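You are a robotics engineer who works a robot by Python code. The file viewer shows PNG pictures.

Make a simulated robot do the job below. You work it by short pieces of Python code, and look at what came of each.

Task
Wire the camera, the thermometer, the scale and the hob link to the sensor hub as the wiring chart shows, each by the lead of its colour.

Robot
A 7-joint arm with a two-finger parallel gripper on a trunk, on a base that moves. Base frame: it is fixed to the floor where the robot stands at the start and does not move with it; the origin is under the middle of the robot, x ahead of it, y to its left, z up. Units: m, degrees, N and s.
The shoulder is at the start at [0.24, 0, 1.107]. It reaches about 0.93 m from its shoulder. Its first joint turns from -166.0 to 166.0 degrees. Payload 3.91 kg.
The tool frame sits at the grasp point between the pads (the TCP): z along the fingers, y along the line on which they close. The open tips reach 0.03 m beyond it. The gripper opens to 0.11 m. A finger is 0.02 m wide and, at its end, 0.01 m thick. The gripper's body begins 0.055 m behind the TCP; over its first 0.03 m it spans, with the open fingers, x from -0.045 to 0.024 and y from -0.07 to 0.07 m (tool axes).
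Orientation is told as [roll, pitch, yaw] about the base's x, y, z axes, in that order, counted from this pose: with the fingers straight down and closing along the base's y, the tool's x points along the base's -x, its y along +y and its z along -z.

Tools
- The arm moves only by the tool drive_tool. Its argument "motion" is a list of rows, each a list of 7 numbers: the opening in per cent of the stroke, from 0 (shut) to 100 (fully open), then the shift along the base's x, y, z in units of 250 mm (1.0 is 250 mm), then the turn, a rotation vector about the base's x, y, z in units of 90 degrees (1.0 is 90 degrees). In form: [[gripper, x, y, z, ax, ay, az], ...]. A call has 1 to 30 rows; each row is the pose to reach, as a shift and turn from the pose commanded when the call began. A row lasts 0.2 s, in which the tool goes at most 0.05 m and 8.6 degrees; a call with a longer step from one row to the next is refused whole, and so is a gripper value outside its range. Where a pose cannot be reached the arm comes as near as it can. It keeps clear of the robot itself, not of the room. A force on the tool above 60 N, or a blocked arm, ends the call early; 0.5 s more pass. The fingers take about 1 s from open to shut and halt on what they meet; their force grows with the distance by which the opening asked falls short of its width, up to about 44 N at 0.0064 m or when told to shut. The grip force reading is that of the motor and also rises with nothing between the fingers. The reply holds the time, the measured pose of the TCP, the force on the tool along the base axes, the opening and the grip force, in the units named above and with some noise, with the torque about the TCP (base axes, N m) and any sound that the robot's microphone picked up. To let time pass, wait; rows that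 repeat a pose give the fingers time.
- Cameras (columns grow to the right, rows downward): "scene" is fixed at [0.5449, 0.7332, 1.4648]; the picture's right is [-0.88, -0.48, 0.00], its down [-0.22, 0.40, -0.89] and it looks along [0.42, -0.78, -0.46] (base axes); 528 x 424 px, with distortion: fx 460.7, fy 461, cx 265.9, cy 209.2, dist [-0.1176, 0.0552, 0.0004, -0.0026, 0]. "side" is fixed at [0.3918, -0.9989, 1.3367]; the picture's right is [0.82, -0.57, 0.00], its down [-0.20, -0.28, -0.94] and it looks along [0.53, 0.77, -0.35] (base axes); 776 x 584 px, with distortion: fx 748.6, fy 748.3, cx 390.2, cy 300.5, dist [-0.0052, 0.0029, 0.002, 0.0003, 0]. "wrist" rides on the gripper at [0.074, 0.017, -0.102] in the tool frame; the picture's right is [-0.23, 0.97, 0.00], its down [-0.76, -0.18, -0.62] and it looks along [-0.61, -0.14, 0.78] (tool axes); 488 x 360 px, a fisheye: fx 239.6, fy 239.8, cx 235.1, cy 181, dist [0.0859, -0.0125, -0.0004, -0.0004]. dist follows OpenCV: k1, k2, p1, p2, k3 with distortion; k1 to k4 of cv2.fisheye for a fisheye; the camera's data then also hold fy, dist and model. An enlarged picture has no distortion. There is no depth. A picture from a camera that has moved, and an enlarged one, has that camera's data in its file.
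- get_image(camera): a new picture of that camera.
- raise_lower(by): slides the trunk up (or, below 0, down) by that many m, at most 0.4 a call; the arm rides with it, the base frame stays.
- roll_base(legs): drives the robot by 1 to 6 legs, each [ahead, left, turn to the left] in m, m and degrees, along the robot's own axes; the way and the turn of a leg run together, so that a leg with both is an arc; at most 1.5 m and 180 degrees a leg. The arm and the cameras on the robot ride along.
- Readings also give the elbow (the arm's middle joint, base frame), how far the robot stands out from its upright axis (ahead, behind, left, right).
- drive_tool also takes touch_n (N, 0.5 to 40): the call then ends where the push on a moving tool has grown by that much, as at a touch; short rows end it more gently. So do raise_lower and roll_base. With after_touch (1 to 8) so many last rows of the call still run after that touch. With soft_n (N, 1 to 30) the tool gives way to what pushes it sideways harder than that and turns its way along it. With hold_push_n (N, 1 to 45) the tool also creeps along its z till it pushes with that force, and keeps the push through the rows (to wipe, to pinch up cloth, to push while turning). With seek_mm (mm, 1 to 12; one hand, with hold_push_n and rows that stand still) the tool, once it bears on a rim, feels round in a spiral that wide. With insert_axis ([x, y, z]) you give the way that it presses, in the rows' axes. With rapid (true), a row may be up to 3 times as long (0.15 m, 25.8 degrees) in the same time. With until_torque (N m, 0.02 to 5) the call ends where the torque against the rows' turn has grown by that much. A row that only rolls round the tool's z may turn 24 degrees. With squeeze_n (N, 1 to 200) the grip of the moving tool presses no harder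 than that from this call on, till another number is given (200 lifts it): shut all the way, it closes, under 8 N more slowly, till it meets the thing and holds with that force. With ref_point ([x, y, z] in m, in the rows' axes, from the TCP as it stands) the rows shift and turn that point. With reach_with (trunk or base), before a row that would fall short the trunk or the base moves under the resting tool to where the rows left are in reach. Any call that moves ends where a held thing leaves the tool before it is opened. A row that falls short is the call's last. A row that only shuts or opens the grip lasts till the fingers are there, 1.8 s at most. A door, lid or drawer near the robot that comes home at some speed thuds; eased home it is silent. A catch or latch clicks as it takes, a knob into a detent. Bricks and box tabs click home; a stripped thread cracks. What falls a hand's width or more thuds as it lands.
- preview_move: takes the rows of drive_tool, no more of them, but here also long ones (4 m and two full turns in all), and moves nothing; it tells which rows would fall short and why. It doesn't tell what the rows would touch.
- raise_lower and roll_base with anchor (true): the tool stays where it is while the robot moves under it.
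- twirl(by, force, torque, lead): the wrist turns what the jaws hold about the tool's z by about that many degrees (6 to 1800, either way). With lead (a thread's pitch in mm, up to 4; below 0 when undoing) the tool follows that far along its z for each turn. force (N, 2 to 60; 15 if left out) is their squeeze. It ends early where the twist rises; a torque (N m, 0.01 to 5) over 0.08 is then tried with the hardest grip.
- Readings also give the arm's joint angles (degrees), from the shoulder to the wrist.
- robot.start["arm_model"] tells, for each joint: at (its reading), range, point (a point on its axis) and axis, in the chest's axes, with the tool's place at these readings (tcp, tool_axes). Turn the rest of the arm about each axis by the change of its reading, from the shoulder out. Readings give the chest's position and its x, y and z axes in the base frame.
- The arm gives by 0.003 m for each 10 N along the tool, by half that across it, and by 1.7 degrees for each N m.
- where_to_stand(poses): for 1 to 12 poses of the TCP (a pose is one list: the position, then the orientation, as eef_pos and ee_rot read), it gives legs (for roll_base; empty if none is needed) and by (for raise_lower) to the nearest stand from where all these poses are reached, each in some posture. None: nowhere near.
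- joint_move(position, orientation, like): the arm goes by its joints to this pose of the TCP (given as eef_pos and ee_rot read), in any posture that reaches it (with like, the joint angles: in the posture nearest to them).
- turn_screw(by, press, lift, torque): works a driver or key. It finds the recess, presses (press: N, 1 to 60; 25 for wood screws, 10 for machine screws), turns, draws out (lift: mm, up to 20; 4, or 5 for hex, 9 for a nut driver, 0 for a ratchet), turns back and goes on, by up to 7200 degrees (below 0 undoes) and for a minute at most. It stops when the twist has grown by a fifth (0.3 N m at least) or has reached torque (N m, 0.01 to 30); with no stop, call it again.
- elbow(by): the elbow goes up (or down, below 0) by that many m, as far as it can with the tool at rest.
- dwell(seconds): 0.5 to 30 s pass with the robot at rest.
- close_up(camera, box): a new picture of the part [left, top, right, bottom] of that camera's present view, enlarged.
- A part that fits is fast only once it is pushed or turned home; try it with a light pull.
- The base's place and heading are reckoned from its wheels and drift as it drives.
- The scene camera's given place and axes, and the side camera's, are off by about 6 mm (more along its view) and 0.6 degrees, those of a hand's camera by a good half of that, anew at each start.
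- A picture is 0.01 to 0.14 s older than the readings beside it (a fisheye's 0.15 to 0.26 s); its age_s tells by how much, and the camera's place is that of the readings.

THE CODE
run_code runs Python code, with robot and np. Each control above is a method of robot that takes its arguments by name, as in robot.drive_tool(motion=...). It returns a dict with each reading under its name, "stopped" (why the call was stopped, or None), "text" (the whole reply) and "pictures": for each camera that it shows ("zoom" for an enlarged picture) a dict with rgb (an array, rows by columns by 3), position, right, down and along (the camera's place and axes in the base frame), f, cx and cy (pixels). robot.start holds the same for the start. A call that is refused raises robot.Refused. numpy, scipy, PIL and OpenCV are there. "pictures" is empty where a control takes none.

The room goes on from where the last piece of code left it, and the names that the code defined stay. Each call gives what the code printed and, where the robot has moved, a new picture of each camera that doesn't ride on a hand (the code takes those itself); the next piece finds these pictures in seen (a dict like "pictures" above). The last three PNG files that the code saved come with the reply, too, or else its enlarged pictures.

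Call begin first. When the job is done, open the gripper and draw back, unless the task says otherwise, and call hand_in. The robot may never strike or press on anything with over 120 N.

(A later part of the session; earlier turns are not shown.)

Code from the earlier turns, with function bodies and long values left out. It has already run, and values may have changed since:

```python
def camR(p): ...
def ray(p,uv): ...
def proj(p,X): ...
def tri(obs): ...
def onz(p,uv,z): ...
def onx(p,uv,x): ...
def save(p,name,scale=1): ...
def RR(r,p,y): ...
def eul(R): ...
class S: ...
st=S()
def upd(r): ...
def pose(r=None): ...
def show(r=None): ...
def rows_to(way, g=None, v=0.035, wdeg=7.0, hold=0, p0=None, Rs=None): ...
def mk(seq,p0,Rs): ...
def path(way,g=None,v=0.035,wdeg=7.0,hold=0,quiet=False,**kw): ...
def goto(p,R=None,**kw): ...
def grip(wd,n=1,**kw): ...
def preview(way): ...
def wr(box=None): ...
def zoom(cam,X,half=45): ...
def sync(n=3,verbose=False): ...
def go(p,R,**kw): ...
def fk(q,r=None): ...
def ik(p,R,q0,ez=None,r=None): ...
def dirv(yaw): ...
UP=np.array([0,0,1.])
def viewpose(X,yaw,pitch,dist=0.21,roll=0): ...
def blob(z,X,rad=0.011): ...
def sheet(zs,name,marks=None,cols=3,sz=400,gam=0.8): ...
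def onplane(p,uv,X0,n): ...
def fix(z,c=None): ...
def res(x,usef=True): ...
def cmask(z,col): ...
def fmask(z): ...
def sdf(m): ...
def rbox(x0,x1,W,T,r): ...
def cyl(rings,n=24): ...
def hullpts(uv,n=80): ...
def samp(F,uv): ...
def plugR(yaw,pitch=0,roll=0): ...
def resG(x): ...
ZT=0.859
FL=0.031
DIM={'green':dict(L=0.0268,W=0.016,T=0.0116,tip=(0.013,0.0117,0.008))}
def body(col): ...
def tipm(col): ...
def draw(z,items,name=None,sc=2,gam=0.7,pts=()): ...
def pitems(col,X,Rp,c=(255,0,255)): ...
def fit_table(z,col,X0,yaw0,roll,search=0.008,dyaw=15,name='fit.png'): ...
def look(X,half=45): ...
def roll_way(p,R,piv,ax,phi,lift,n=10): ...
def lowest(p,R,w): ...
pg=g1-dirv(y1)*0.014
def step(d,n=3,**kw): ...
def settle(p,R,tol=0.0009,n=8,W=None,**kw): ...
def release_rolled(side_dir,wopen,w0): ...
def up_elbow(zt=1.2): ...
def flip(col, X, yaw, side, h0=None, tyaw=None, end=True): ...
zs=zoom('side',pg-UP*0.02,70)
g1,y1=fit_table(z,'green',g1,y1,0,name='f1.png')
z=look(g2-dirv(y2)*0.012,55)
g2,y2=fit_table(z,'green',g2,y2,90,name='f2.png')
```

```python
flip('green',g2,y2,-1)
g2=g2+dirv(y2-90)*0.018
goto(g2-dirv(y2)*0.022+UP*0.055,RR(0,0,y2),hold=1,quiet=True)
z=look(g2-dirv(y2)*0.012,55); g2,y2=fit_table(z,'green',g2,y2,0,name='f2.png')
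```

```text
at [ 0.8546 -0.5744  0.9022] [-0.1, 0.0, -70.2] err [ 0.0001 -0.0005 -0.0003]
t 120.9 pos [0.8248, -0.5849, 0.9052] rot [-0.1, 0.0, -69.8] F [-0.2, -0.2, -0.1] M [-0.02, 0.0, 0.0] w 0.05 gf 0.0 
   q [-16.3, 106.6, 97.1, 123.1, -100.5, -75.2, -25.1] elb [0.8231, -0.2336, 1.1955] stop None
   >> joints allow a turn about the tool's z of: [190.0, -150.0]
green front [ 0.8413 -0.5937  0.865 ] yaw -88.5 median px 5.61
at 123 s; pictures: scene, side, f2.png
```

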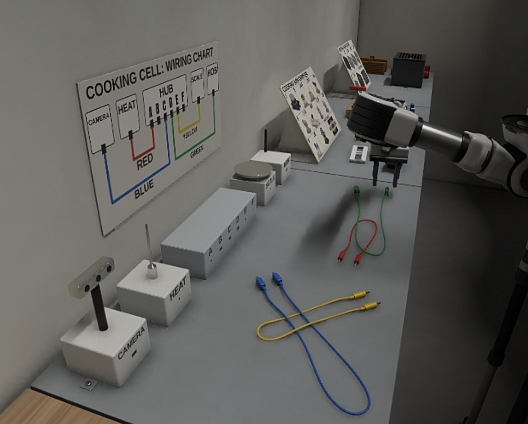

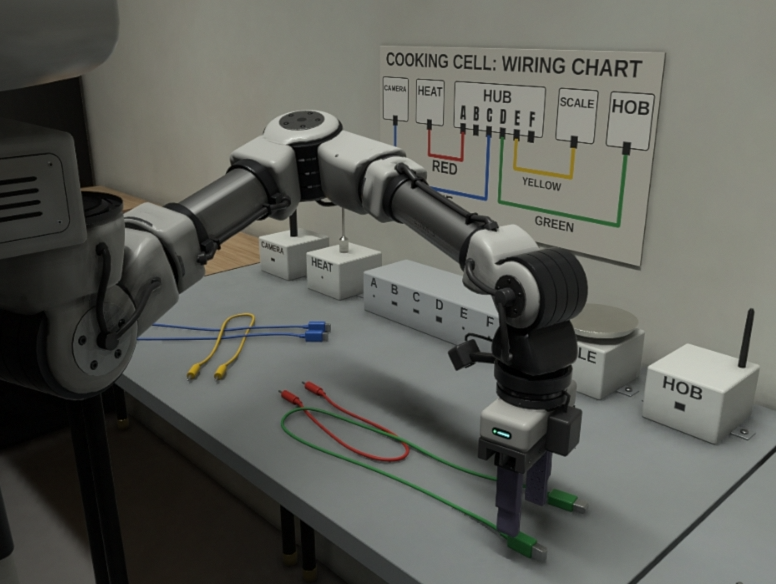

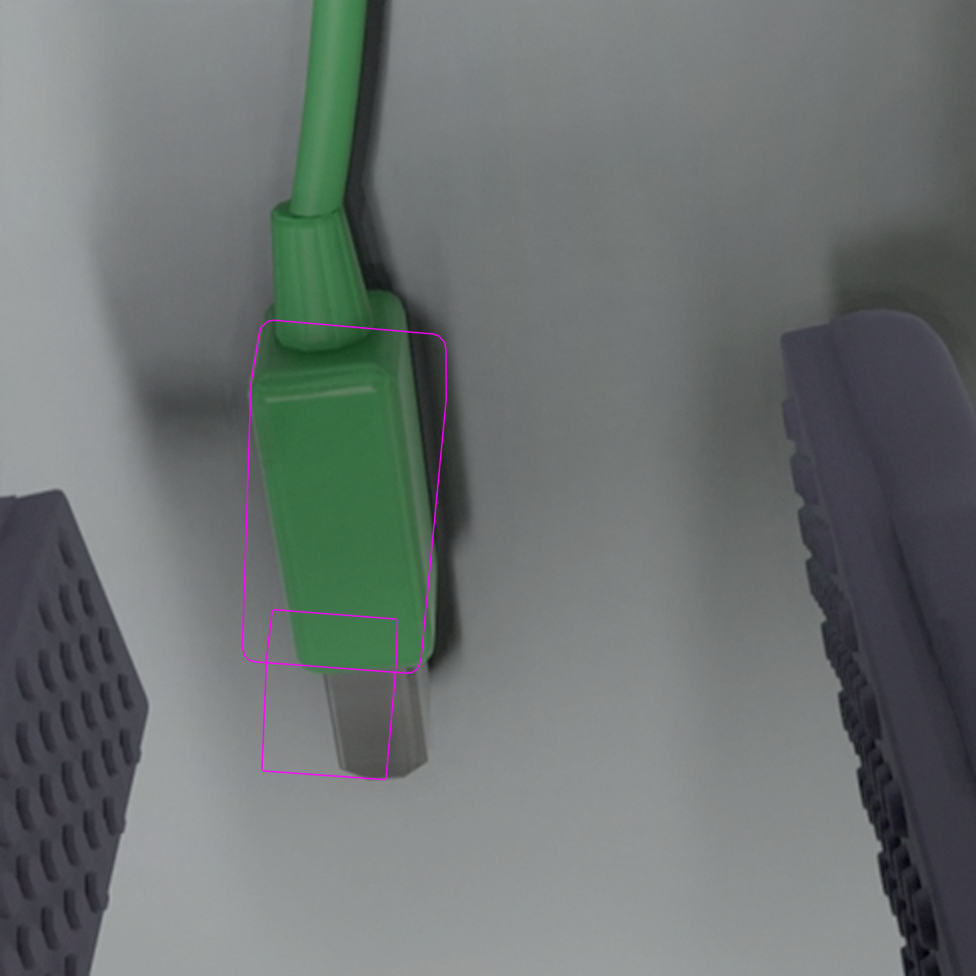

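```python
g2,y2=fit_table(z,'green',g2,-74,90,search=0.015,name=None)
def flip_stages(col,X,yaw,side,h=None,ths=(0,15,30,45,60),cam='side'):
    d=DIM[col];T,W=d['T'],d['W']; w=st.last['width']
    sd=dirv(yaw+90)*side; R=RR(0,0,yaw)
    piv=X-dirv(yaw)*d['L']*0.5+sd*T/2; piv[2]=ZT
    h=h or W-0.0035
    def P(s,zz): return piv+sd*(s+w/2)+UP*(zz+FL)
    path([(P(-T-0.004,W+0.012),R)],quiet=True)
    go(P(-T-0.004,h),R,v=0.006)
    zs=[]
    for th in ths:
        t=np.radians(th); a=(-T*np.cos(t)+h*np.sin(t),T*np.sin(t)+h*np.cos(t))
        path([(P(*a),R)],v=0.002,hold=1,touch_n=6,quiet=True)
        zs.append(look(piv+UP*0.008,45)); pm=pose()[0]
        print(th,'edge at',round(((pm-piv)@sd-w/2)*1000,1),round((pm[2]-FL-ZT)*1000,1),'aim',np.round(np.array(a)*1000,1))
    return zs
zs=flip_stages('green',g2,y2,-1,ths=(0,10,20,32,45,58))
sheet(zs,'s.png',cols=3,sz=480,gam=0.7)
```

```text
green front [ 0.8445 -0.5908  0.867 ] yaw -77.1 median px 0.74
at [ 0.8267 -0.5809  0.9018] [0.5, 0.2, -77.2] err [-0.0001 -0.0004 -0.0007]
0 edge at -11.2 12.2 aim [-12.   12.5]
10 edge at -10.4 13.7 aim [-9.6 14.4]
20 edge at -8.5 15.2 aim [-7.  15.9]
32 edge at -3.3 17.7 aim [-3.6 17. ]
45 edge at 0.5 17.2 aim [ 0.4 17.3]
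58 edge at 3.5 16.6 aim [ 4.2 16.8]
at 137 s; pictures: scene, side, s.png
```

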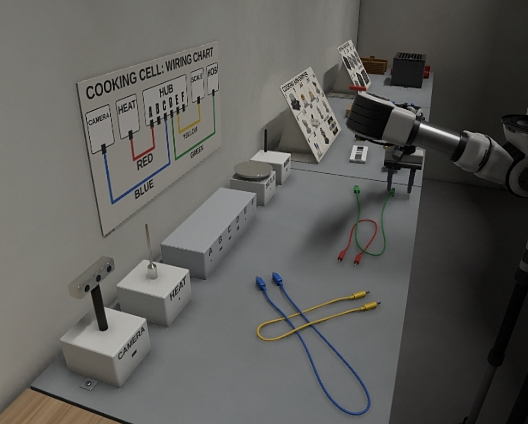

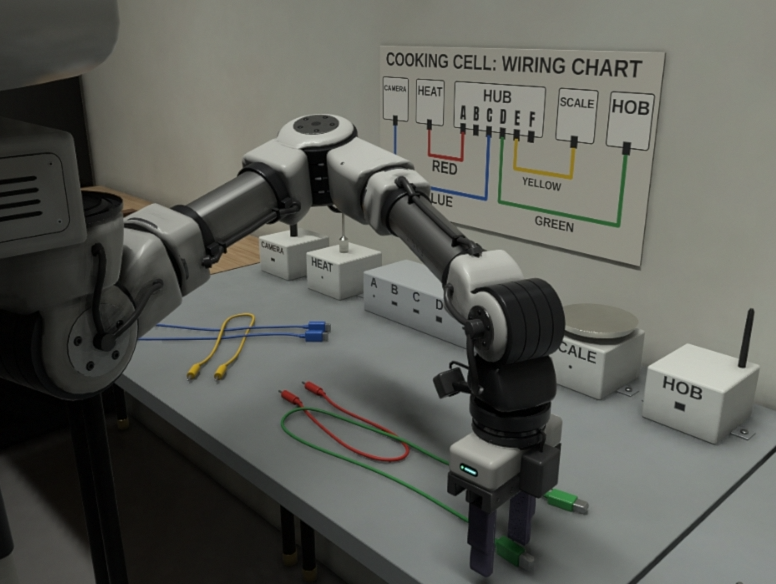

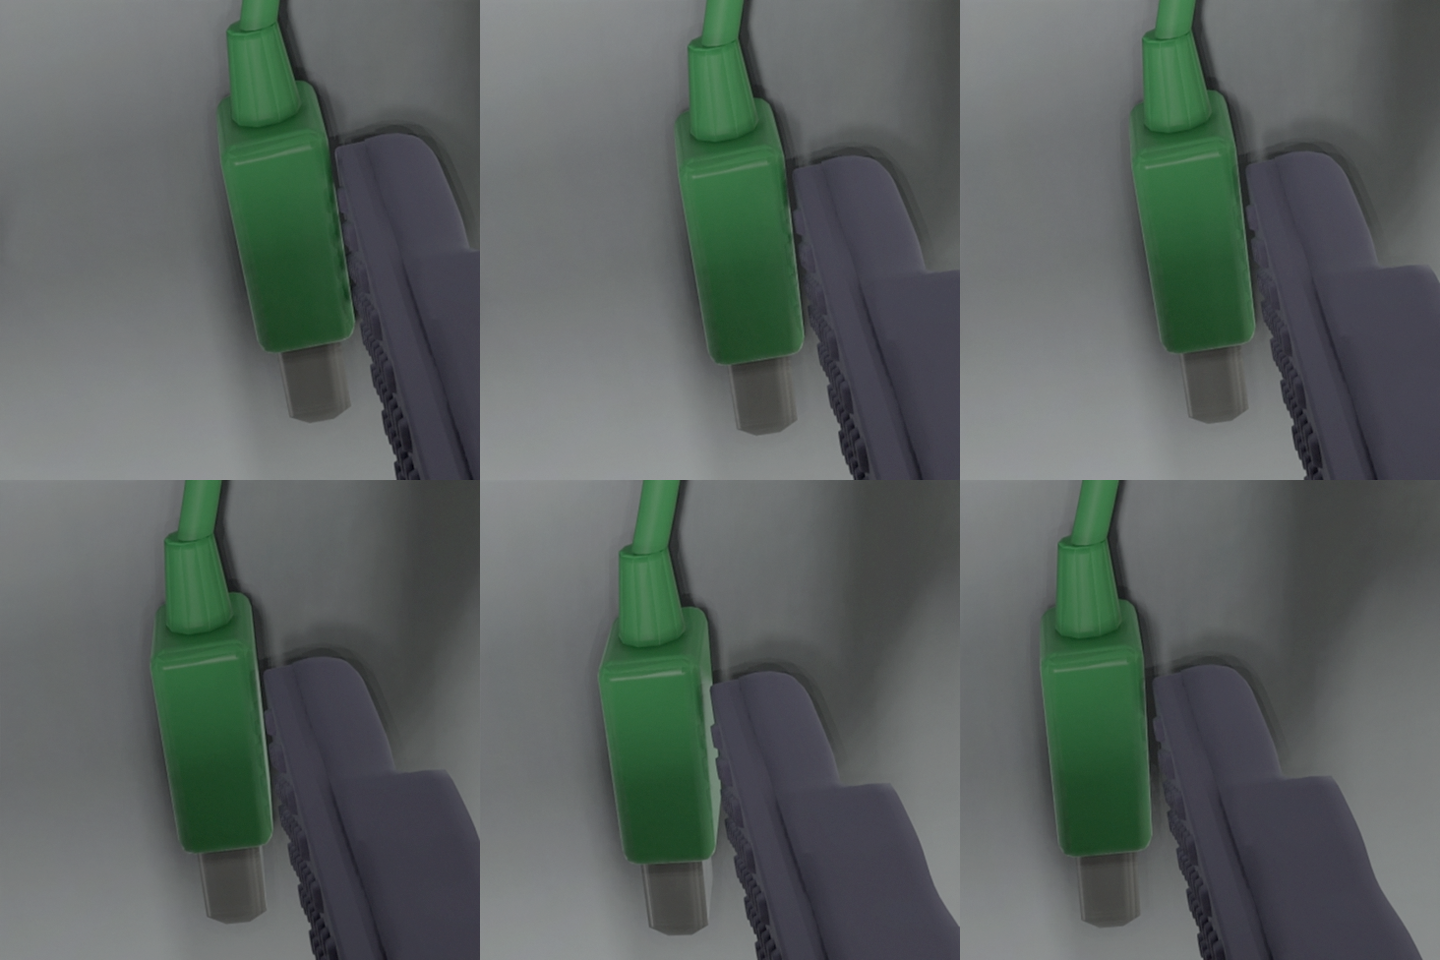

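```python
path([(st.cp-dirv(y2-90)*0.003+UP*0.02,st.cR)],quiet=True)
g2=g2+dirv(y2-90)*0.016; y2=-86
path([(g2-dirv(y2)*0.022+UP*0.052,RR(0,0,y2))],hold=2,quiet=True,g=0.034/0.11*100)
z=look(g2-dirv(y2)*0.012,50); g2,y2=fit_table(z,'green',g2,y2,90,name='f2.png')
def roll_plan(col,X,yaw,side,dgrip,phi=50):
    d=DIM[col]
    pg=X-dirv(yaw)*d['L']*0.5; pg[2]=ZT+FL+dgrip; Rg=RR(0,0,yaw)
    piv=pg+dirv(yaw+90)*side*d['T']/2; piv[2]=ZT
    way=roll_way(pg,Rg,piv,dirv(yaw),-phi*side,0.004)
    q=st.last['joint angles']
    for p,R in way[4::5]:
        q,e,el=ik(p,R,q,1.16); print(q,e,el,lowest(p,R,d['T']),'wrist',fk(q)[2][5])
    preview([(pg,Rg)]+way)
    return pg,Rg,way
pg,Rg,way=roll_plan('green',g2,y2,-1,0.0115)
```

```text
green front [ 0.8266 -0.5929  0.867 ] yaw -83.3 median px 0.96
[-11.5 100.6  95.9 137.2 -72.  -92.  -33.9] 0.0 [ 0.84  -0.257  1.16 ] {'tip': 0.0086, 'step': 0.0244, 'body': 0.0643} wrist [ 0.7204 -0.5912  1.0888]
[   3.1  101.8  109.2  143.2  -52.3 -110.   -53.3] 0.0 [ 0.852 -0.345  1.16 ] {'tip': 0.0026, 'step': 0.0112, 'body': 0.0176} wrist [ 0.6344 -0.6013  1.0268]
every row is in reach
at 139 s; pictures: scene, side, f2.png
```

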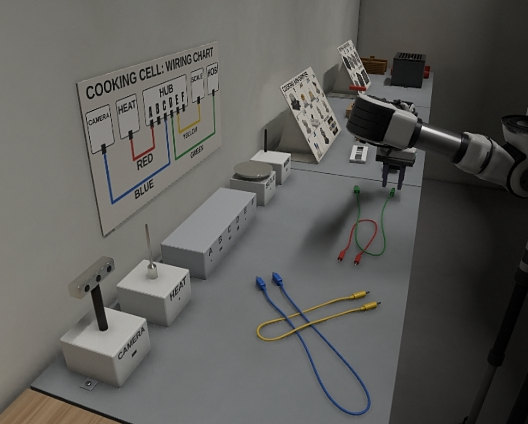

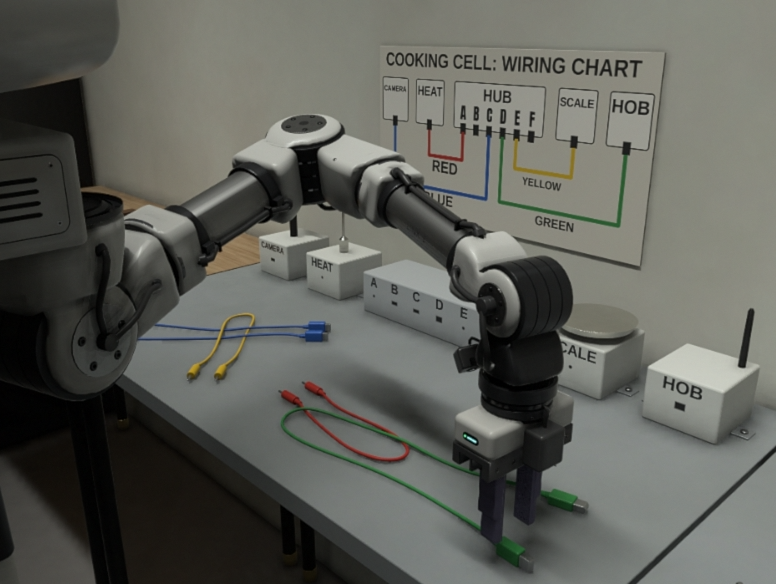

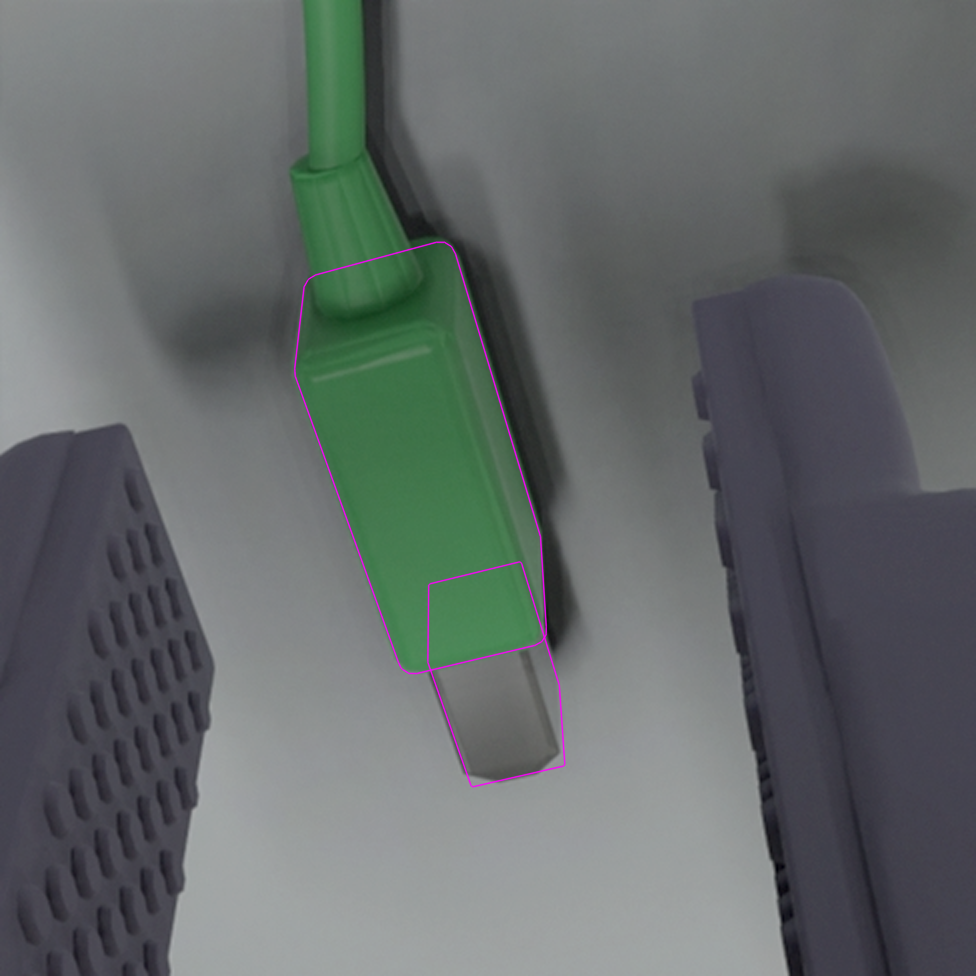

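```python
def roll_do(pg,Rg,way,wopen=0.024):
    path([(pg+UP*0.012,Rg)],g=wopen/0.11*100,hold=2,quiet=True)
    go(pg,Rg,v=0.006)
    grip(0.0,n=3,squeeze_n=10,quiet=True); print('held',st.last['width'],st.last['gripper_force'])
    r=path(way,wdeg=5.3,hold=2,touch_n=8,quiet=True)
    if r['stopped']: show(); return
    print('rolled',pose()[0],way[-1][0])
    r=path([(st.cp-UP*0.009,st.cR)],v=0.001,touch_n=2,quiet=True)
    print('touch',pose()[0],r['stopped'],lowest(*pose(),0.012))
roll_do(pg,Rg,way)
upd(robot.dwell(seconds=0.5)); show()
zs=zoom('scene',pg-UP*0.02,40); save(zs,'zs.png',1.5)
z=look(g2-dirv(y2)*0.012); save(z,'w.png',1.5)
```

```text
at [ 0.8243 -0.5792  0.9012] [0.2, 0.2, -83.2] err [-0.0007 -0.0002 -0.0003]
held 0.0114 15.4
rolled [ 0.7913 -0.5842  0.8964] [ 0.7905 -0.583   0.8949]
touch [ 0.7922 -0.5839  0.8917] stopped in row 6: the force on the tool changed by as much as was asked; the commanded pose now lies on the row's line, as far along as the tool got {'tip': -0.0007, 'step': 0.008, 'body': 0.0145}
t 154.3 pos [0.7922, -0.5838, 0.8917] rot [49.9, -0.1, -83.0] F [0.9, 0.3, 0.2] M [0.02, -0.02, 0.0] w 0.0114 gf 15.3 
   q [6.8, 110.3, 114.0, 142.9, -56.6, -102.1, -59.3] elb [0.8397, -0.3697, 1.2097] stop None
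   >> mean force: [0.3, -0.03, 0.0]
at 155 s; pictures: scene, side, zs.png, w.png
```

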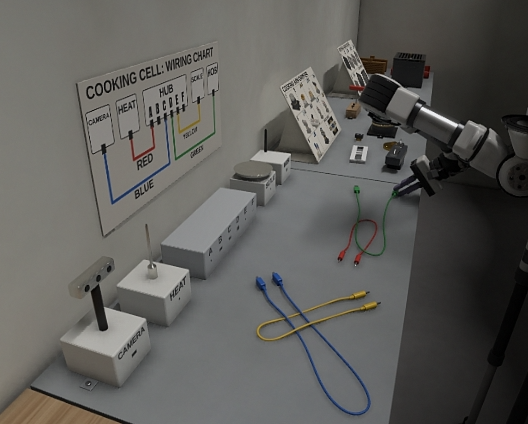

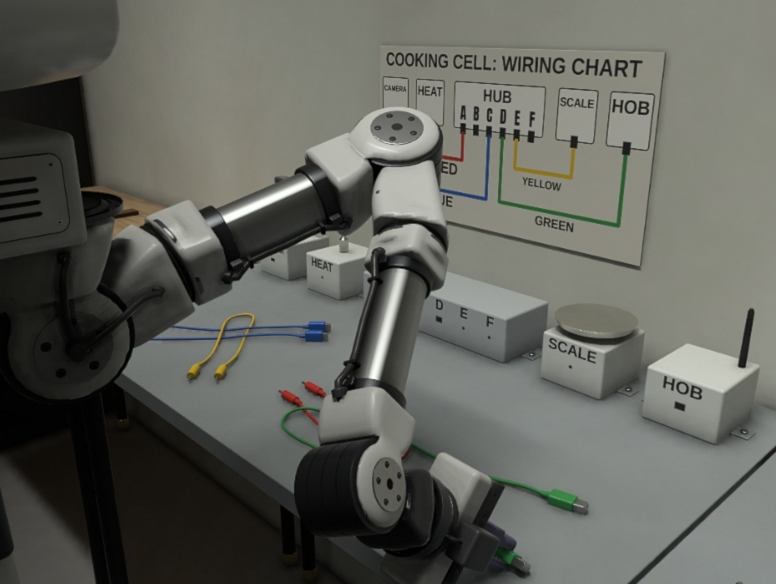

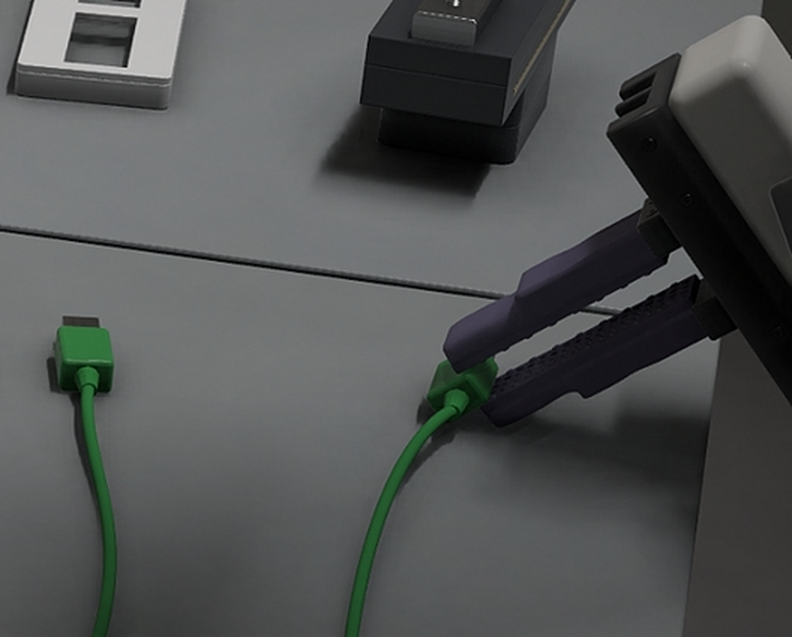

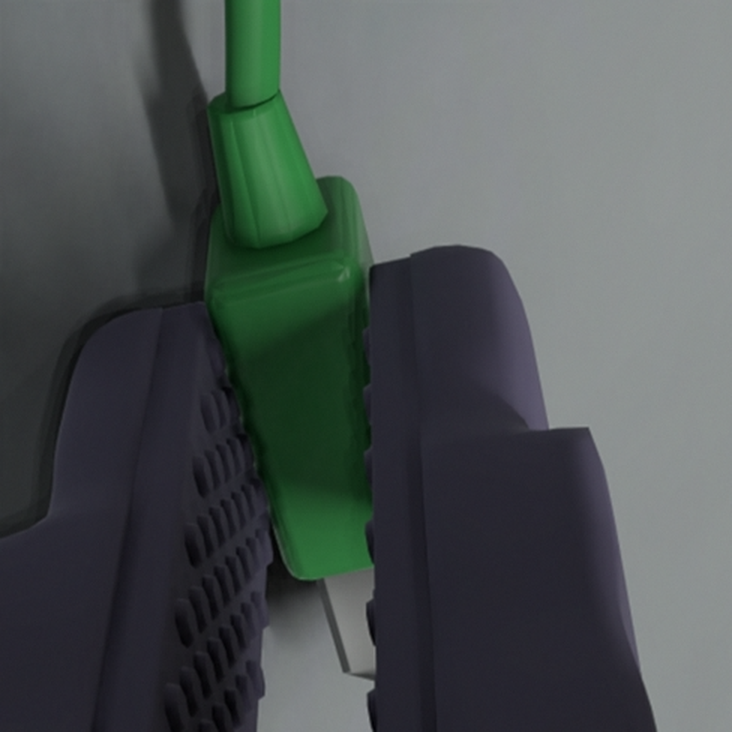

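```python
def release_rolled(side_dir,dw=0.0036,snap=None):
    w0=st.last['width']
    path([(st.cp,st.cR)],g=(w0+dw+0.0006)/0.11*100,hold=3,quiet=True); show()
    if snap: snap()
    p2=st.cp+side_dir*0.004+UP*0.002
    r=path([(p2,st.cR),(p2+side_dir*0.012+UP*0.002,st.cR),(p2+side_dir*0.016+UP*0.035,st.cR)],v=0.006,hold=1,quiet=True)
    if r['stopped']: show()
release_rolled(dirv(y2-90),snap=lambda:save(zoom('scene',pg-UP*0.02,40),'z0.png',1.5))
zs=zoom('scene',pg-UP*0.02,40); save(zs,'zs.png',1.5)
```

```text
t 156.2 pos [0.7911, -0.5837, 0.8923] rot [50.1, -0.1, -83.1] F [1.9, 0.4, 1.9] M [0.04, -0.08, -0.03] w 0.0148 gf 0.0 
   q [7.0, 110.3, 114.0, 142.9, -56.7, -102.5, -59.4] elb [0.8421, -0.3701, 1.2117] stop None
   >> mean force: [1.17, 0.49, 2.06]
   >> joints allow a turn about the tool's z of: [240.0, -120.0]
at 159 s; pictures: scene, side, z0.png, zs.png
```

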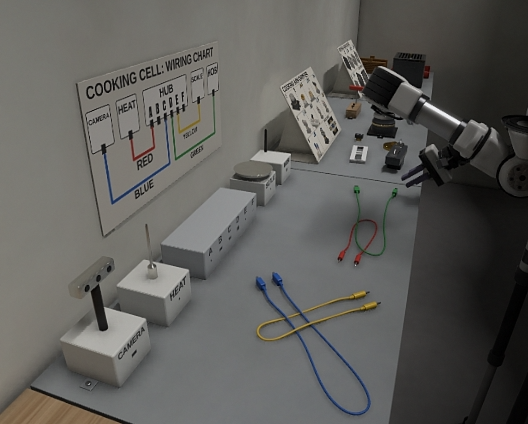

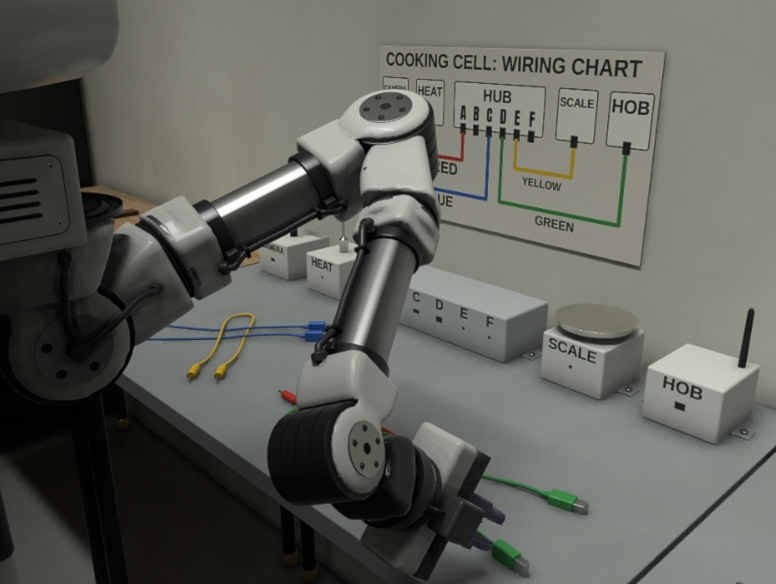

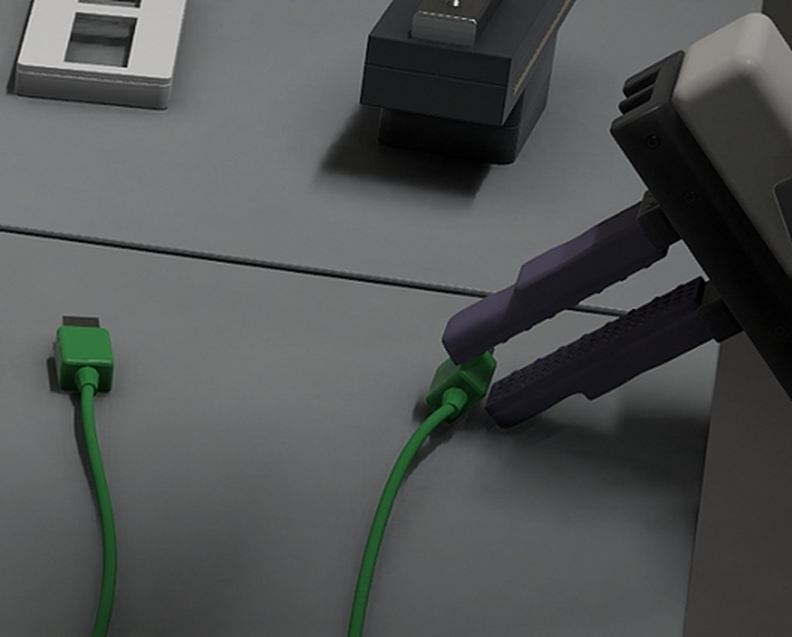

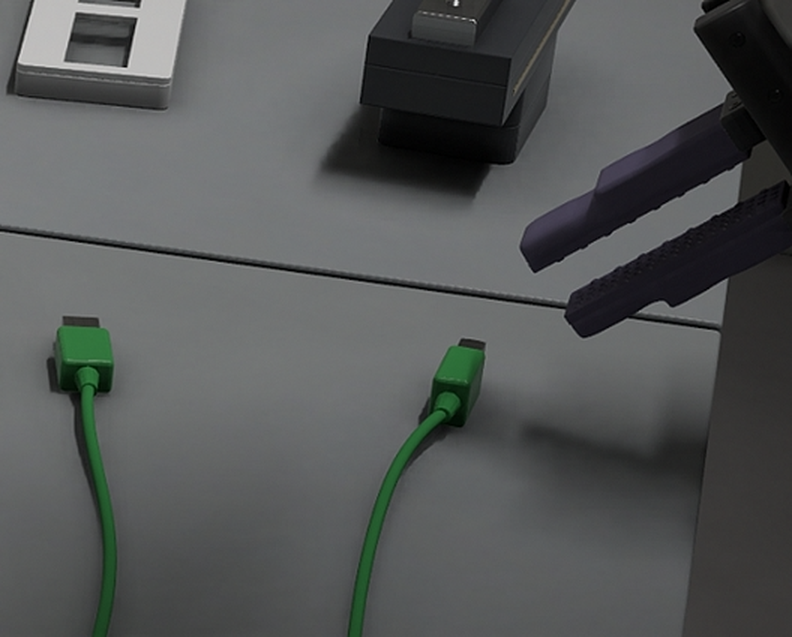

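```python
path([(st.cp+UP*0.02,st.cR),(g2-dirv(y2)*0.022+UP*0.10,RR(0,0,y2))],g=0.034/0.11*100,hold=1,quiet=True)
upd(robot.dwell(seconds=0.5))
zs=robot.close_up(camera='side',box=[380,425,600,584])['pictures']['zoom']; save(zs,'zs.png',1.4)
goto(g2-dirv(y2)*0.022+UP*0.052,RR(0,0,y2),hold=1,quiet=True)
z=look(g2-dirv(y2)*0.012,50); g2,y2=fit_table(z,'green',g2,y2,90,name='f2.png')
```

```text
green front [ 0.8197 -0.594   0.867 ] yaw -86.3 median px 0.73
at 163 s; pictures: scene, side, zs.png, f2.png
```

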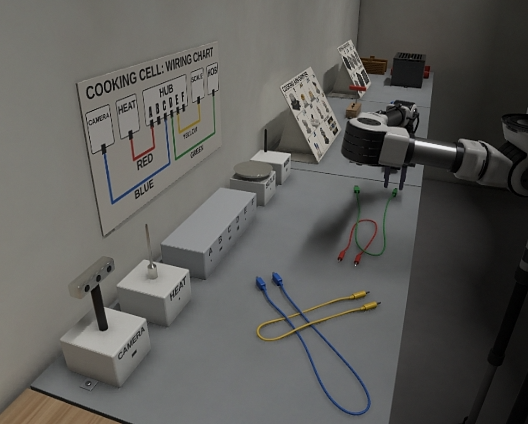

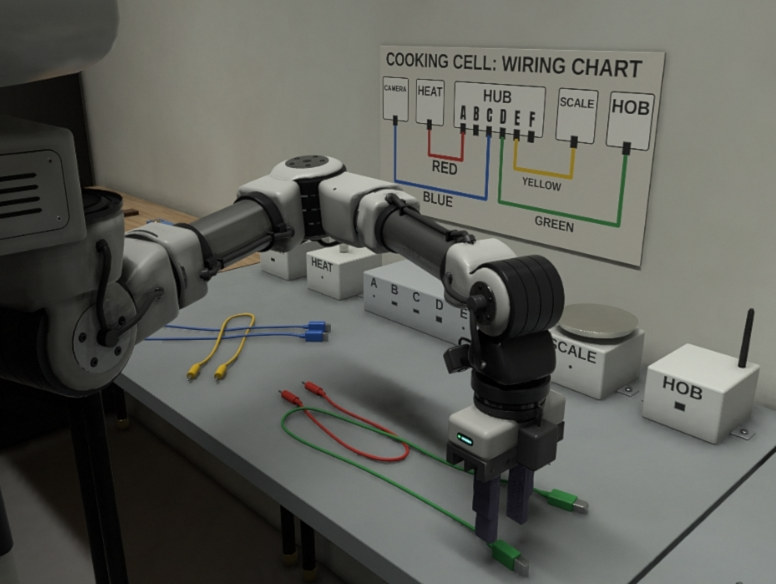

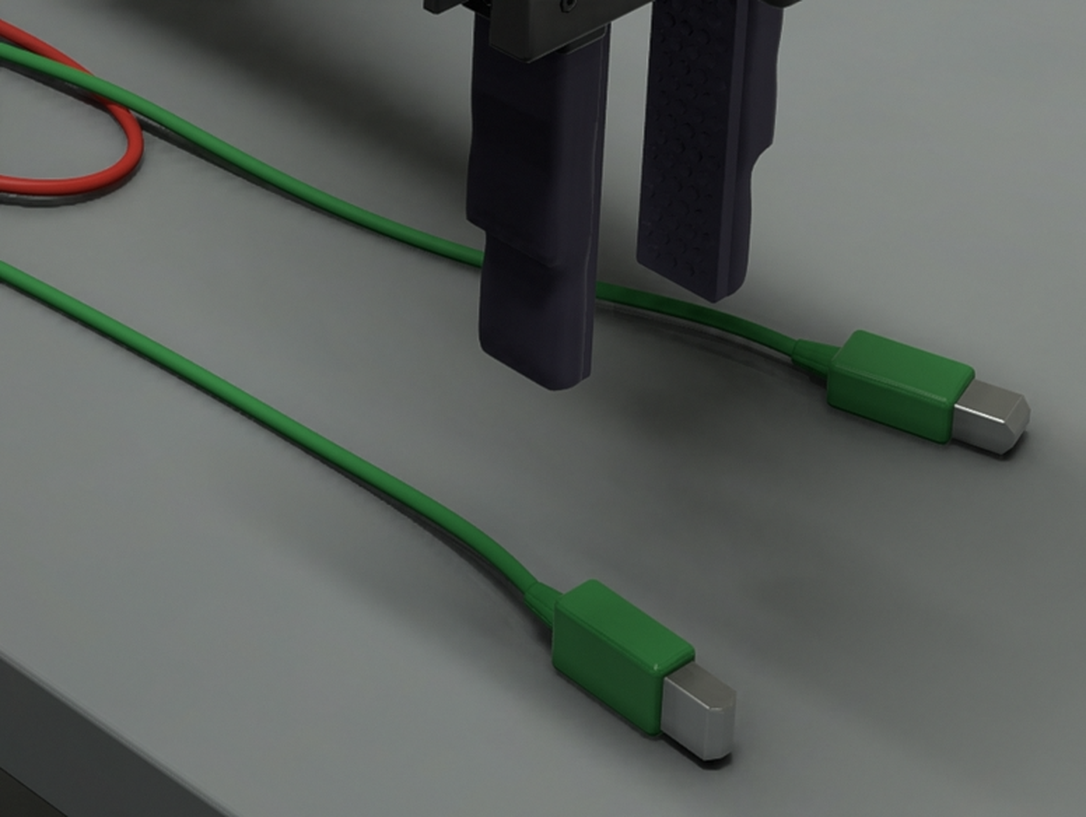

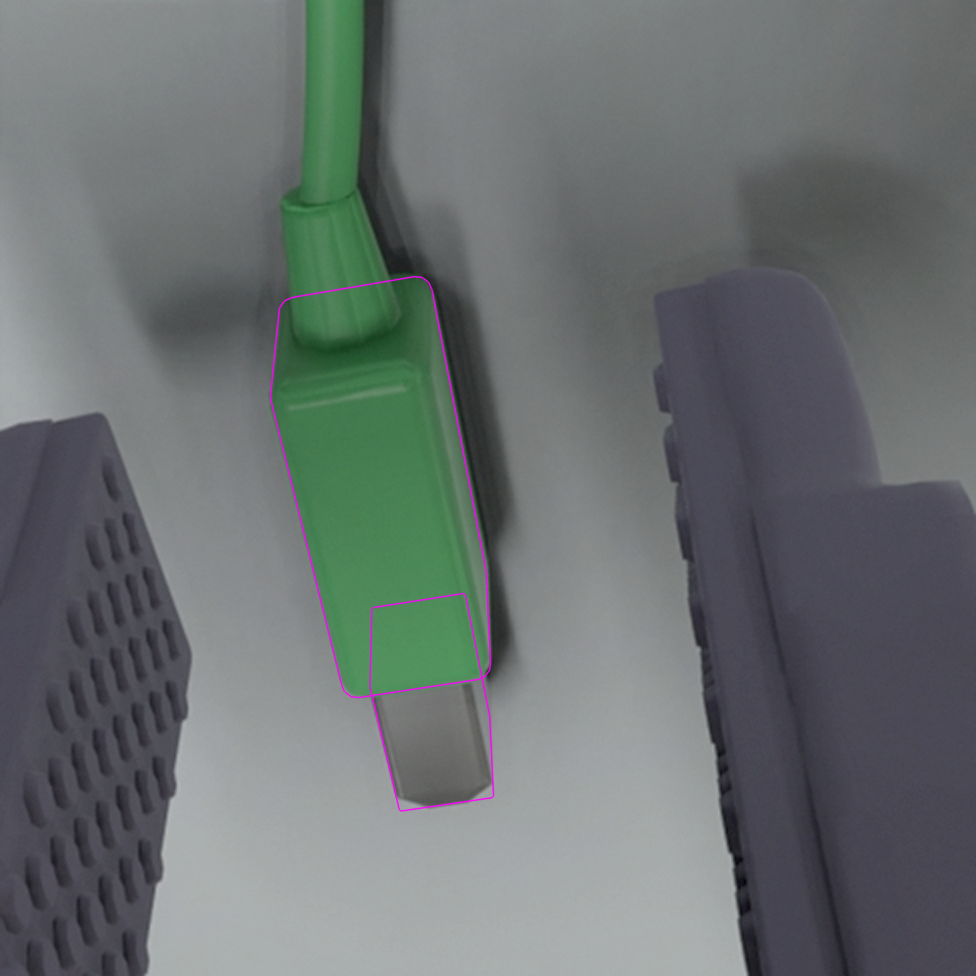

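```python
TILT=-15
def grasp_pose(col,X,yaw,back=0.015,clear=0.0012,tilt=None):
    tilt=TILT if tilt is None else tilt
    R=RR(0,tilt,yaw)
    tipc=X-dirv(yaw)*back; tipc[2]=ZT+clear+0.01*np.sin(np.radians(abs(tilt)))
    return tipc-R[:,2]*FL,R
def hover(col,X,yaw,roll=0,w=0.036,h=0.028,name='fit.png',search=0.008):
    p,R=grasp_pose(col,X,yaw)
    path([(p-R[:,2]*h,R)],g=w/0.11*100,hold=2,quiet=True)
    z=look(X-dirv(yaw)*0.012,50)
    return fit_table(z,col,X,yaw,roll,name=name,search=search)
path([(st.cp+UP*0.015,st.cR)],quiet=True)
p,R=grasp_pose('green',g1,y1); goto(p+UP*0.05,R,quiet=True)
g1,y1=hover('green',g1,y1)
p,R=grasp_pose('green',g1,y1)
go(p-R[:,2]*0.012,R)
grip(0.028,n=2,quiet=True)
r=goto(p-UP*0.004,R,v=0.0015,touch_n=2); print('aim',p)
z=look(g1-dirv(y1)*0.008); draw(z,pitems('green',g1,plugR(y1)),'w.png')
```

```text
green front [ 0.9364 -0.5613  0.865 ] yaw -66.1 median px 0.83
at [ 0.9264 -0.5375  0.9048] [-0.2, -15.3, -66.0] err [ 0.0006 -0.0001  0.0005]
!! ended off the aim by [-0.0009  0.0006  0.0024]
t 171.2 pos [0.9262, -0.5397, 0.8911] rot [-0.1, -15.2, -66.1] F [-1.0, -0.8, 1.2] M [-0.01, -0.01, -0.01] w 0.0303 gf 0.1 
   q [-30.9, 89.1, 91.6, 118.0, -85.5, -74.1, -11.9] elb [0.7969, -0.1461, 1.0955] stop stopped in row 11: the force on the tool changed by as much as was asked; the commanded pose now lies on the row's line, as far along as the tool got
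   >> joints allow a turn about the tool's z of: [180.0, -160.0]
   >> stopped in row 11: the force on the tool changed by as much as was asked; the commanded pose now lies on the row's line, as far along as the tool got
aim [ 0.9271 -0.5403  0.8927]
at 172 s; pictures: scene, side, fit.png, w.png
```

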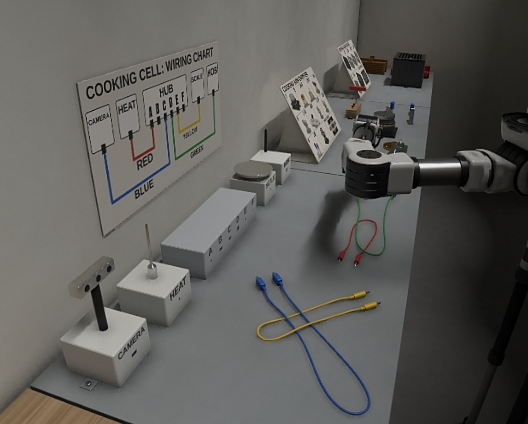

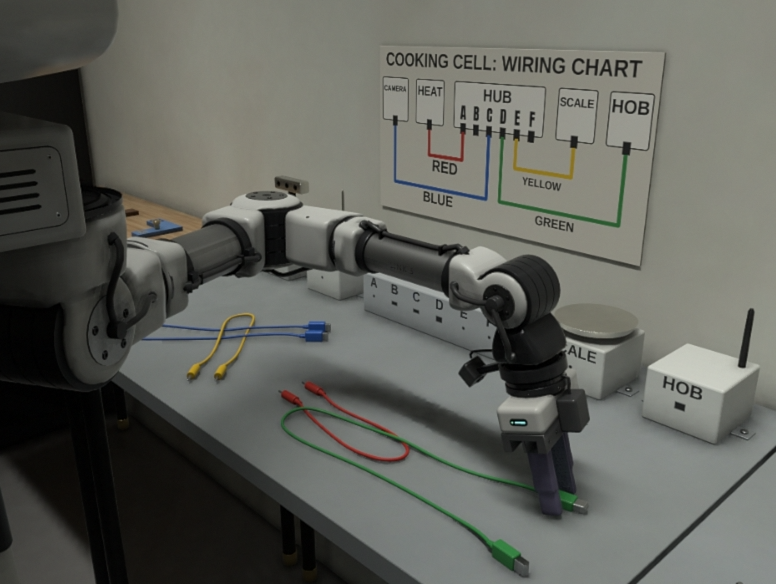

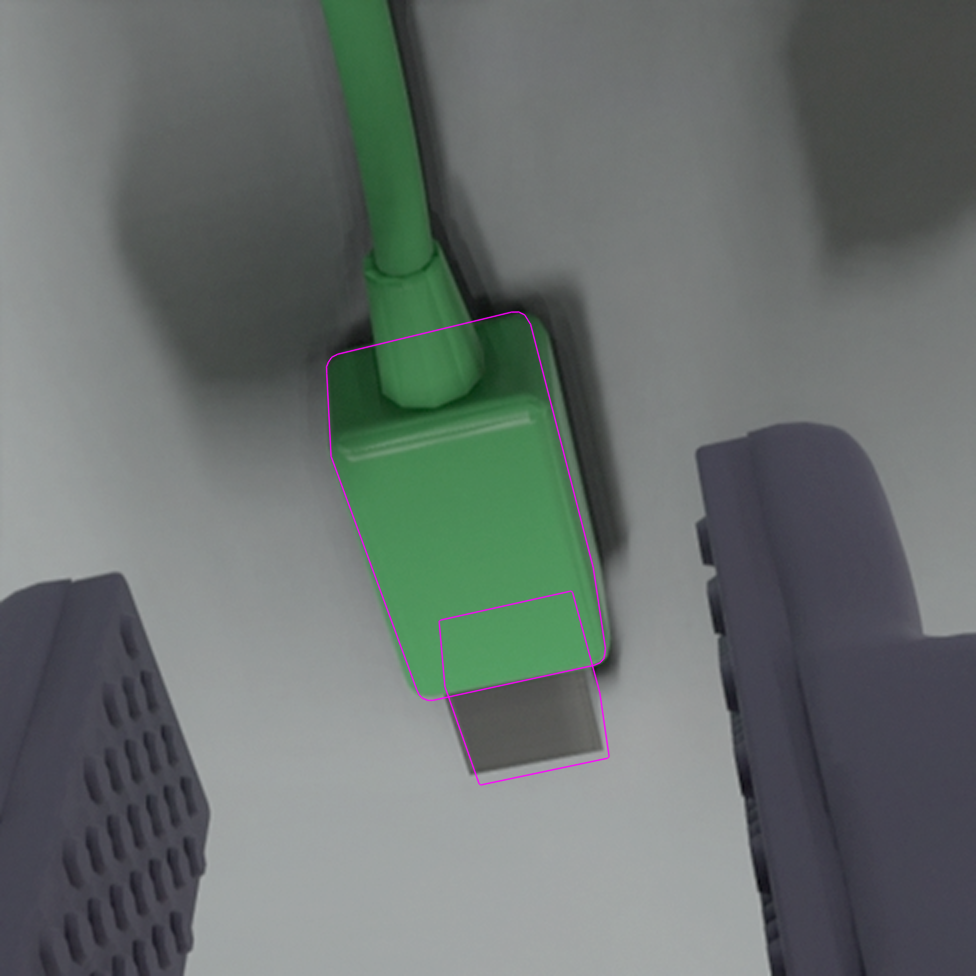

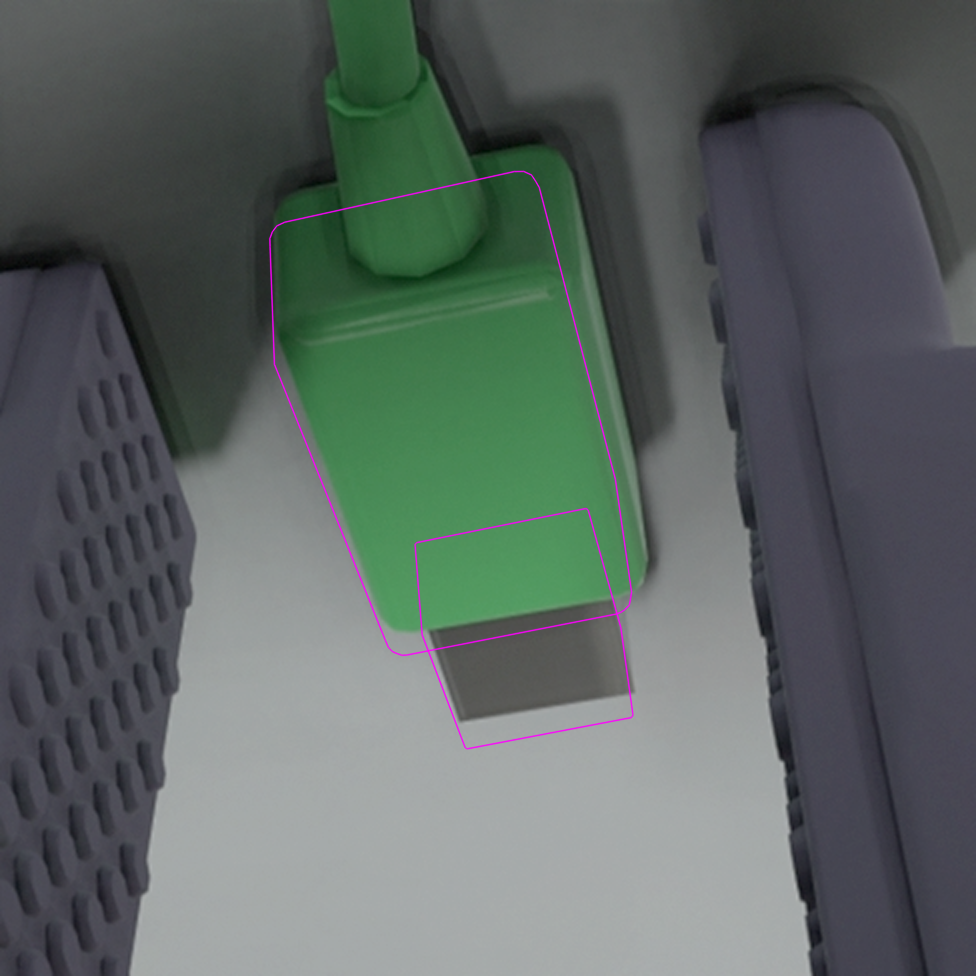

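```python
grip(0.0,n=2,squeeze_n=200)
z0=look(g1-dirv(y1)*0.004)
Xg,yg=fit_table(z0,'green',g1,y1,0,name='f0.png',search=0.003)
p,R=pose(); print('in hand',R.T@(Xg-p))
path([(st.cp+UP*0.045,st.cR)],v=0.012,hold=1)
z1=look(pose()[0]+pose()[1]@(R.T@(g1-dirv(y1)*0.004-p))); save(z1,'f1.png',2)
zs=zoom('side',pose()[0]-UP*0.02,60); save(zs,'zs.png')
```

```text
t 172.4 pos [0.9261, -0.5397, 0.8912] rot [-0.1, -15.2, -66.1] F [0.2, 0.5, 0.2] M [0.0, 0.01, 0.01] w 0.0157 gf 44.4 
   q [-30.9, 89.1, 91.6, 118.0, -85.5, -74.1, -11.9] elb [0.7969, -0.1461, 1.0955] stop None
   >> mean force: [0.1, -0.16, 0.27]
   >> joints allow a turn about the tool's z of: [180.0, -160.0]
green front [ 0.932  -0.5609  0.865 ] yaw -73.2 median px 3.43
in hand [-0.0141 -0.0031  0.031 ]
t 174.1 pos [0.9261, -0.5389, 0.9354] rot [-0.1, -15.2, -66.1] F [-0.4, -0.7, -0.4] M [0.01, -0.02, 0.0] w 0.0157 gf 44.0 
   q [-30.9, 91.6, 86.3, 117.9, -90.2, -77.7, -11.7] elb [0.7927, -0.1471, 1.1157] stop None
   >> joints allow a turn about the tool's z of: [180.0, -160.0]
at 175 s; pictures: scene, side, f0.png, f1.png, zs.png
```

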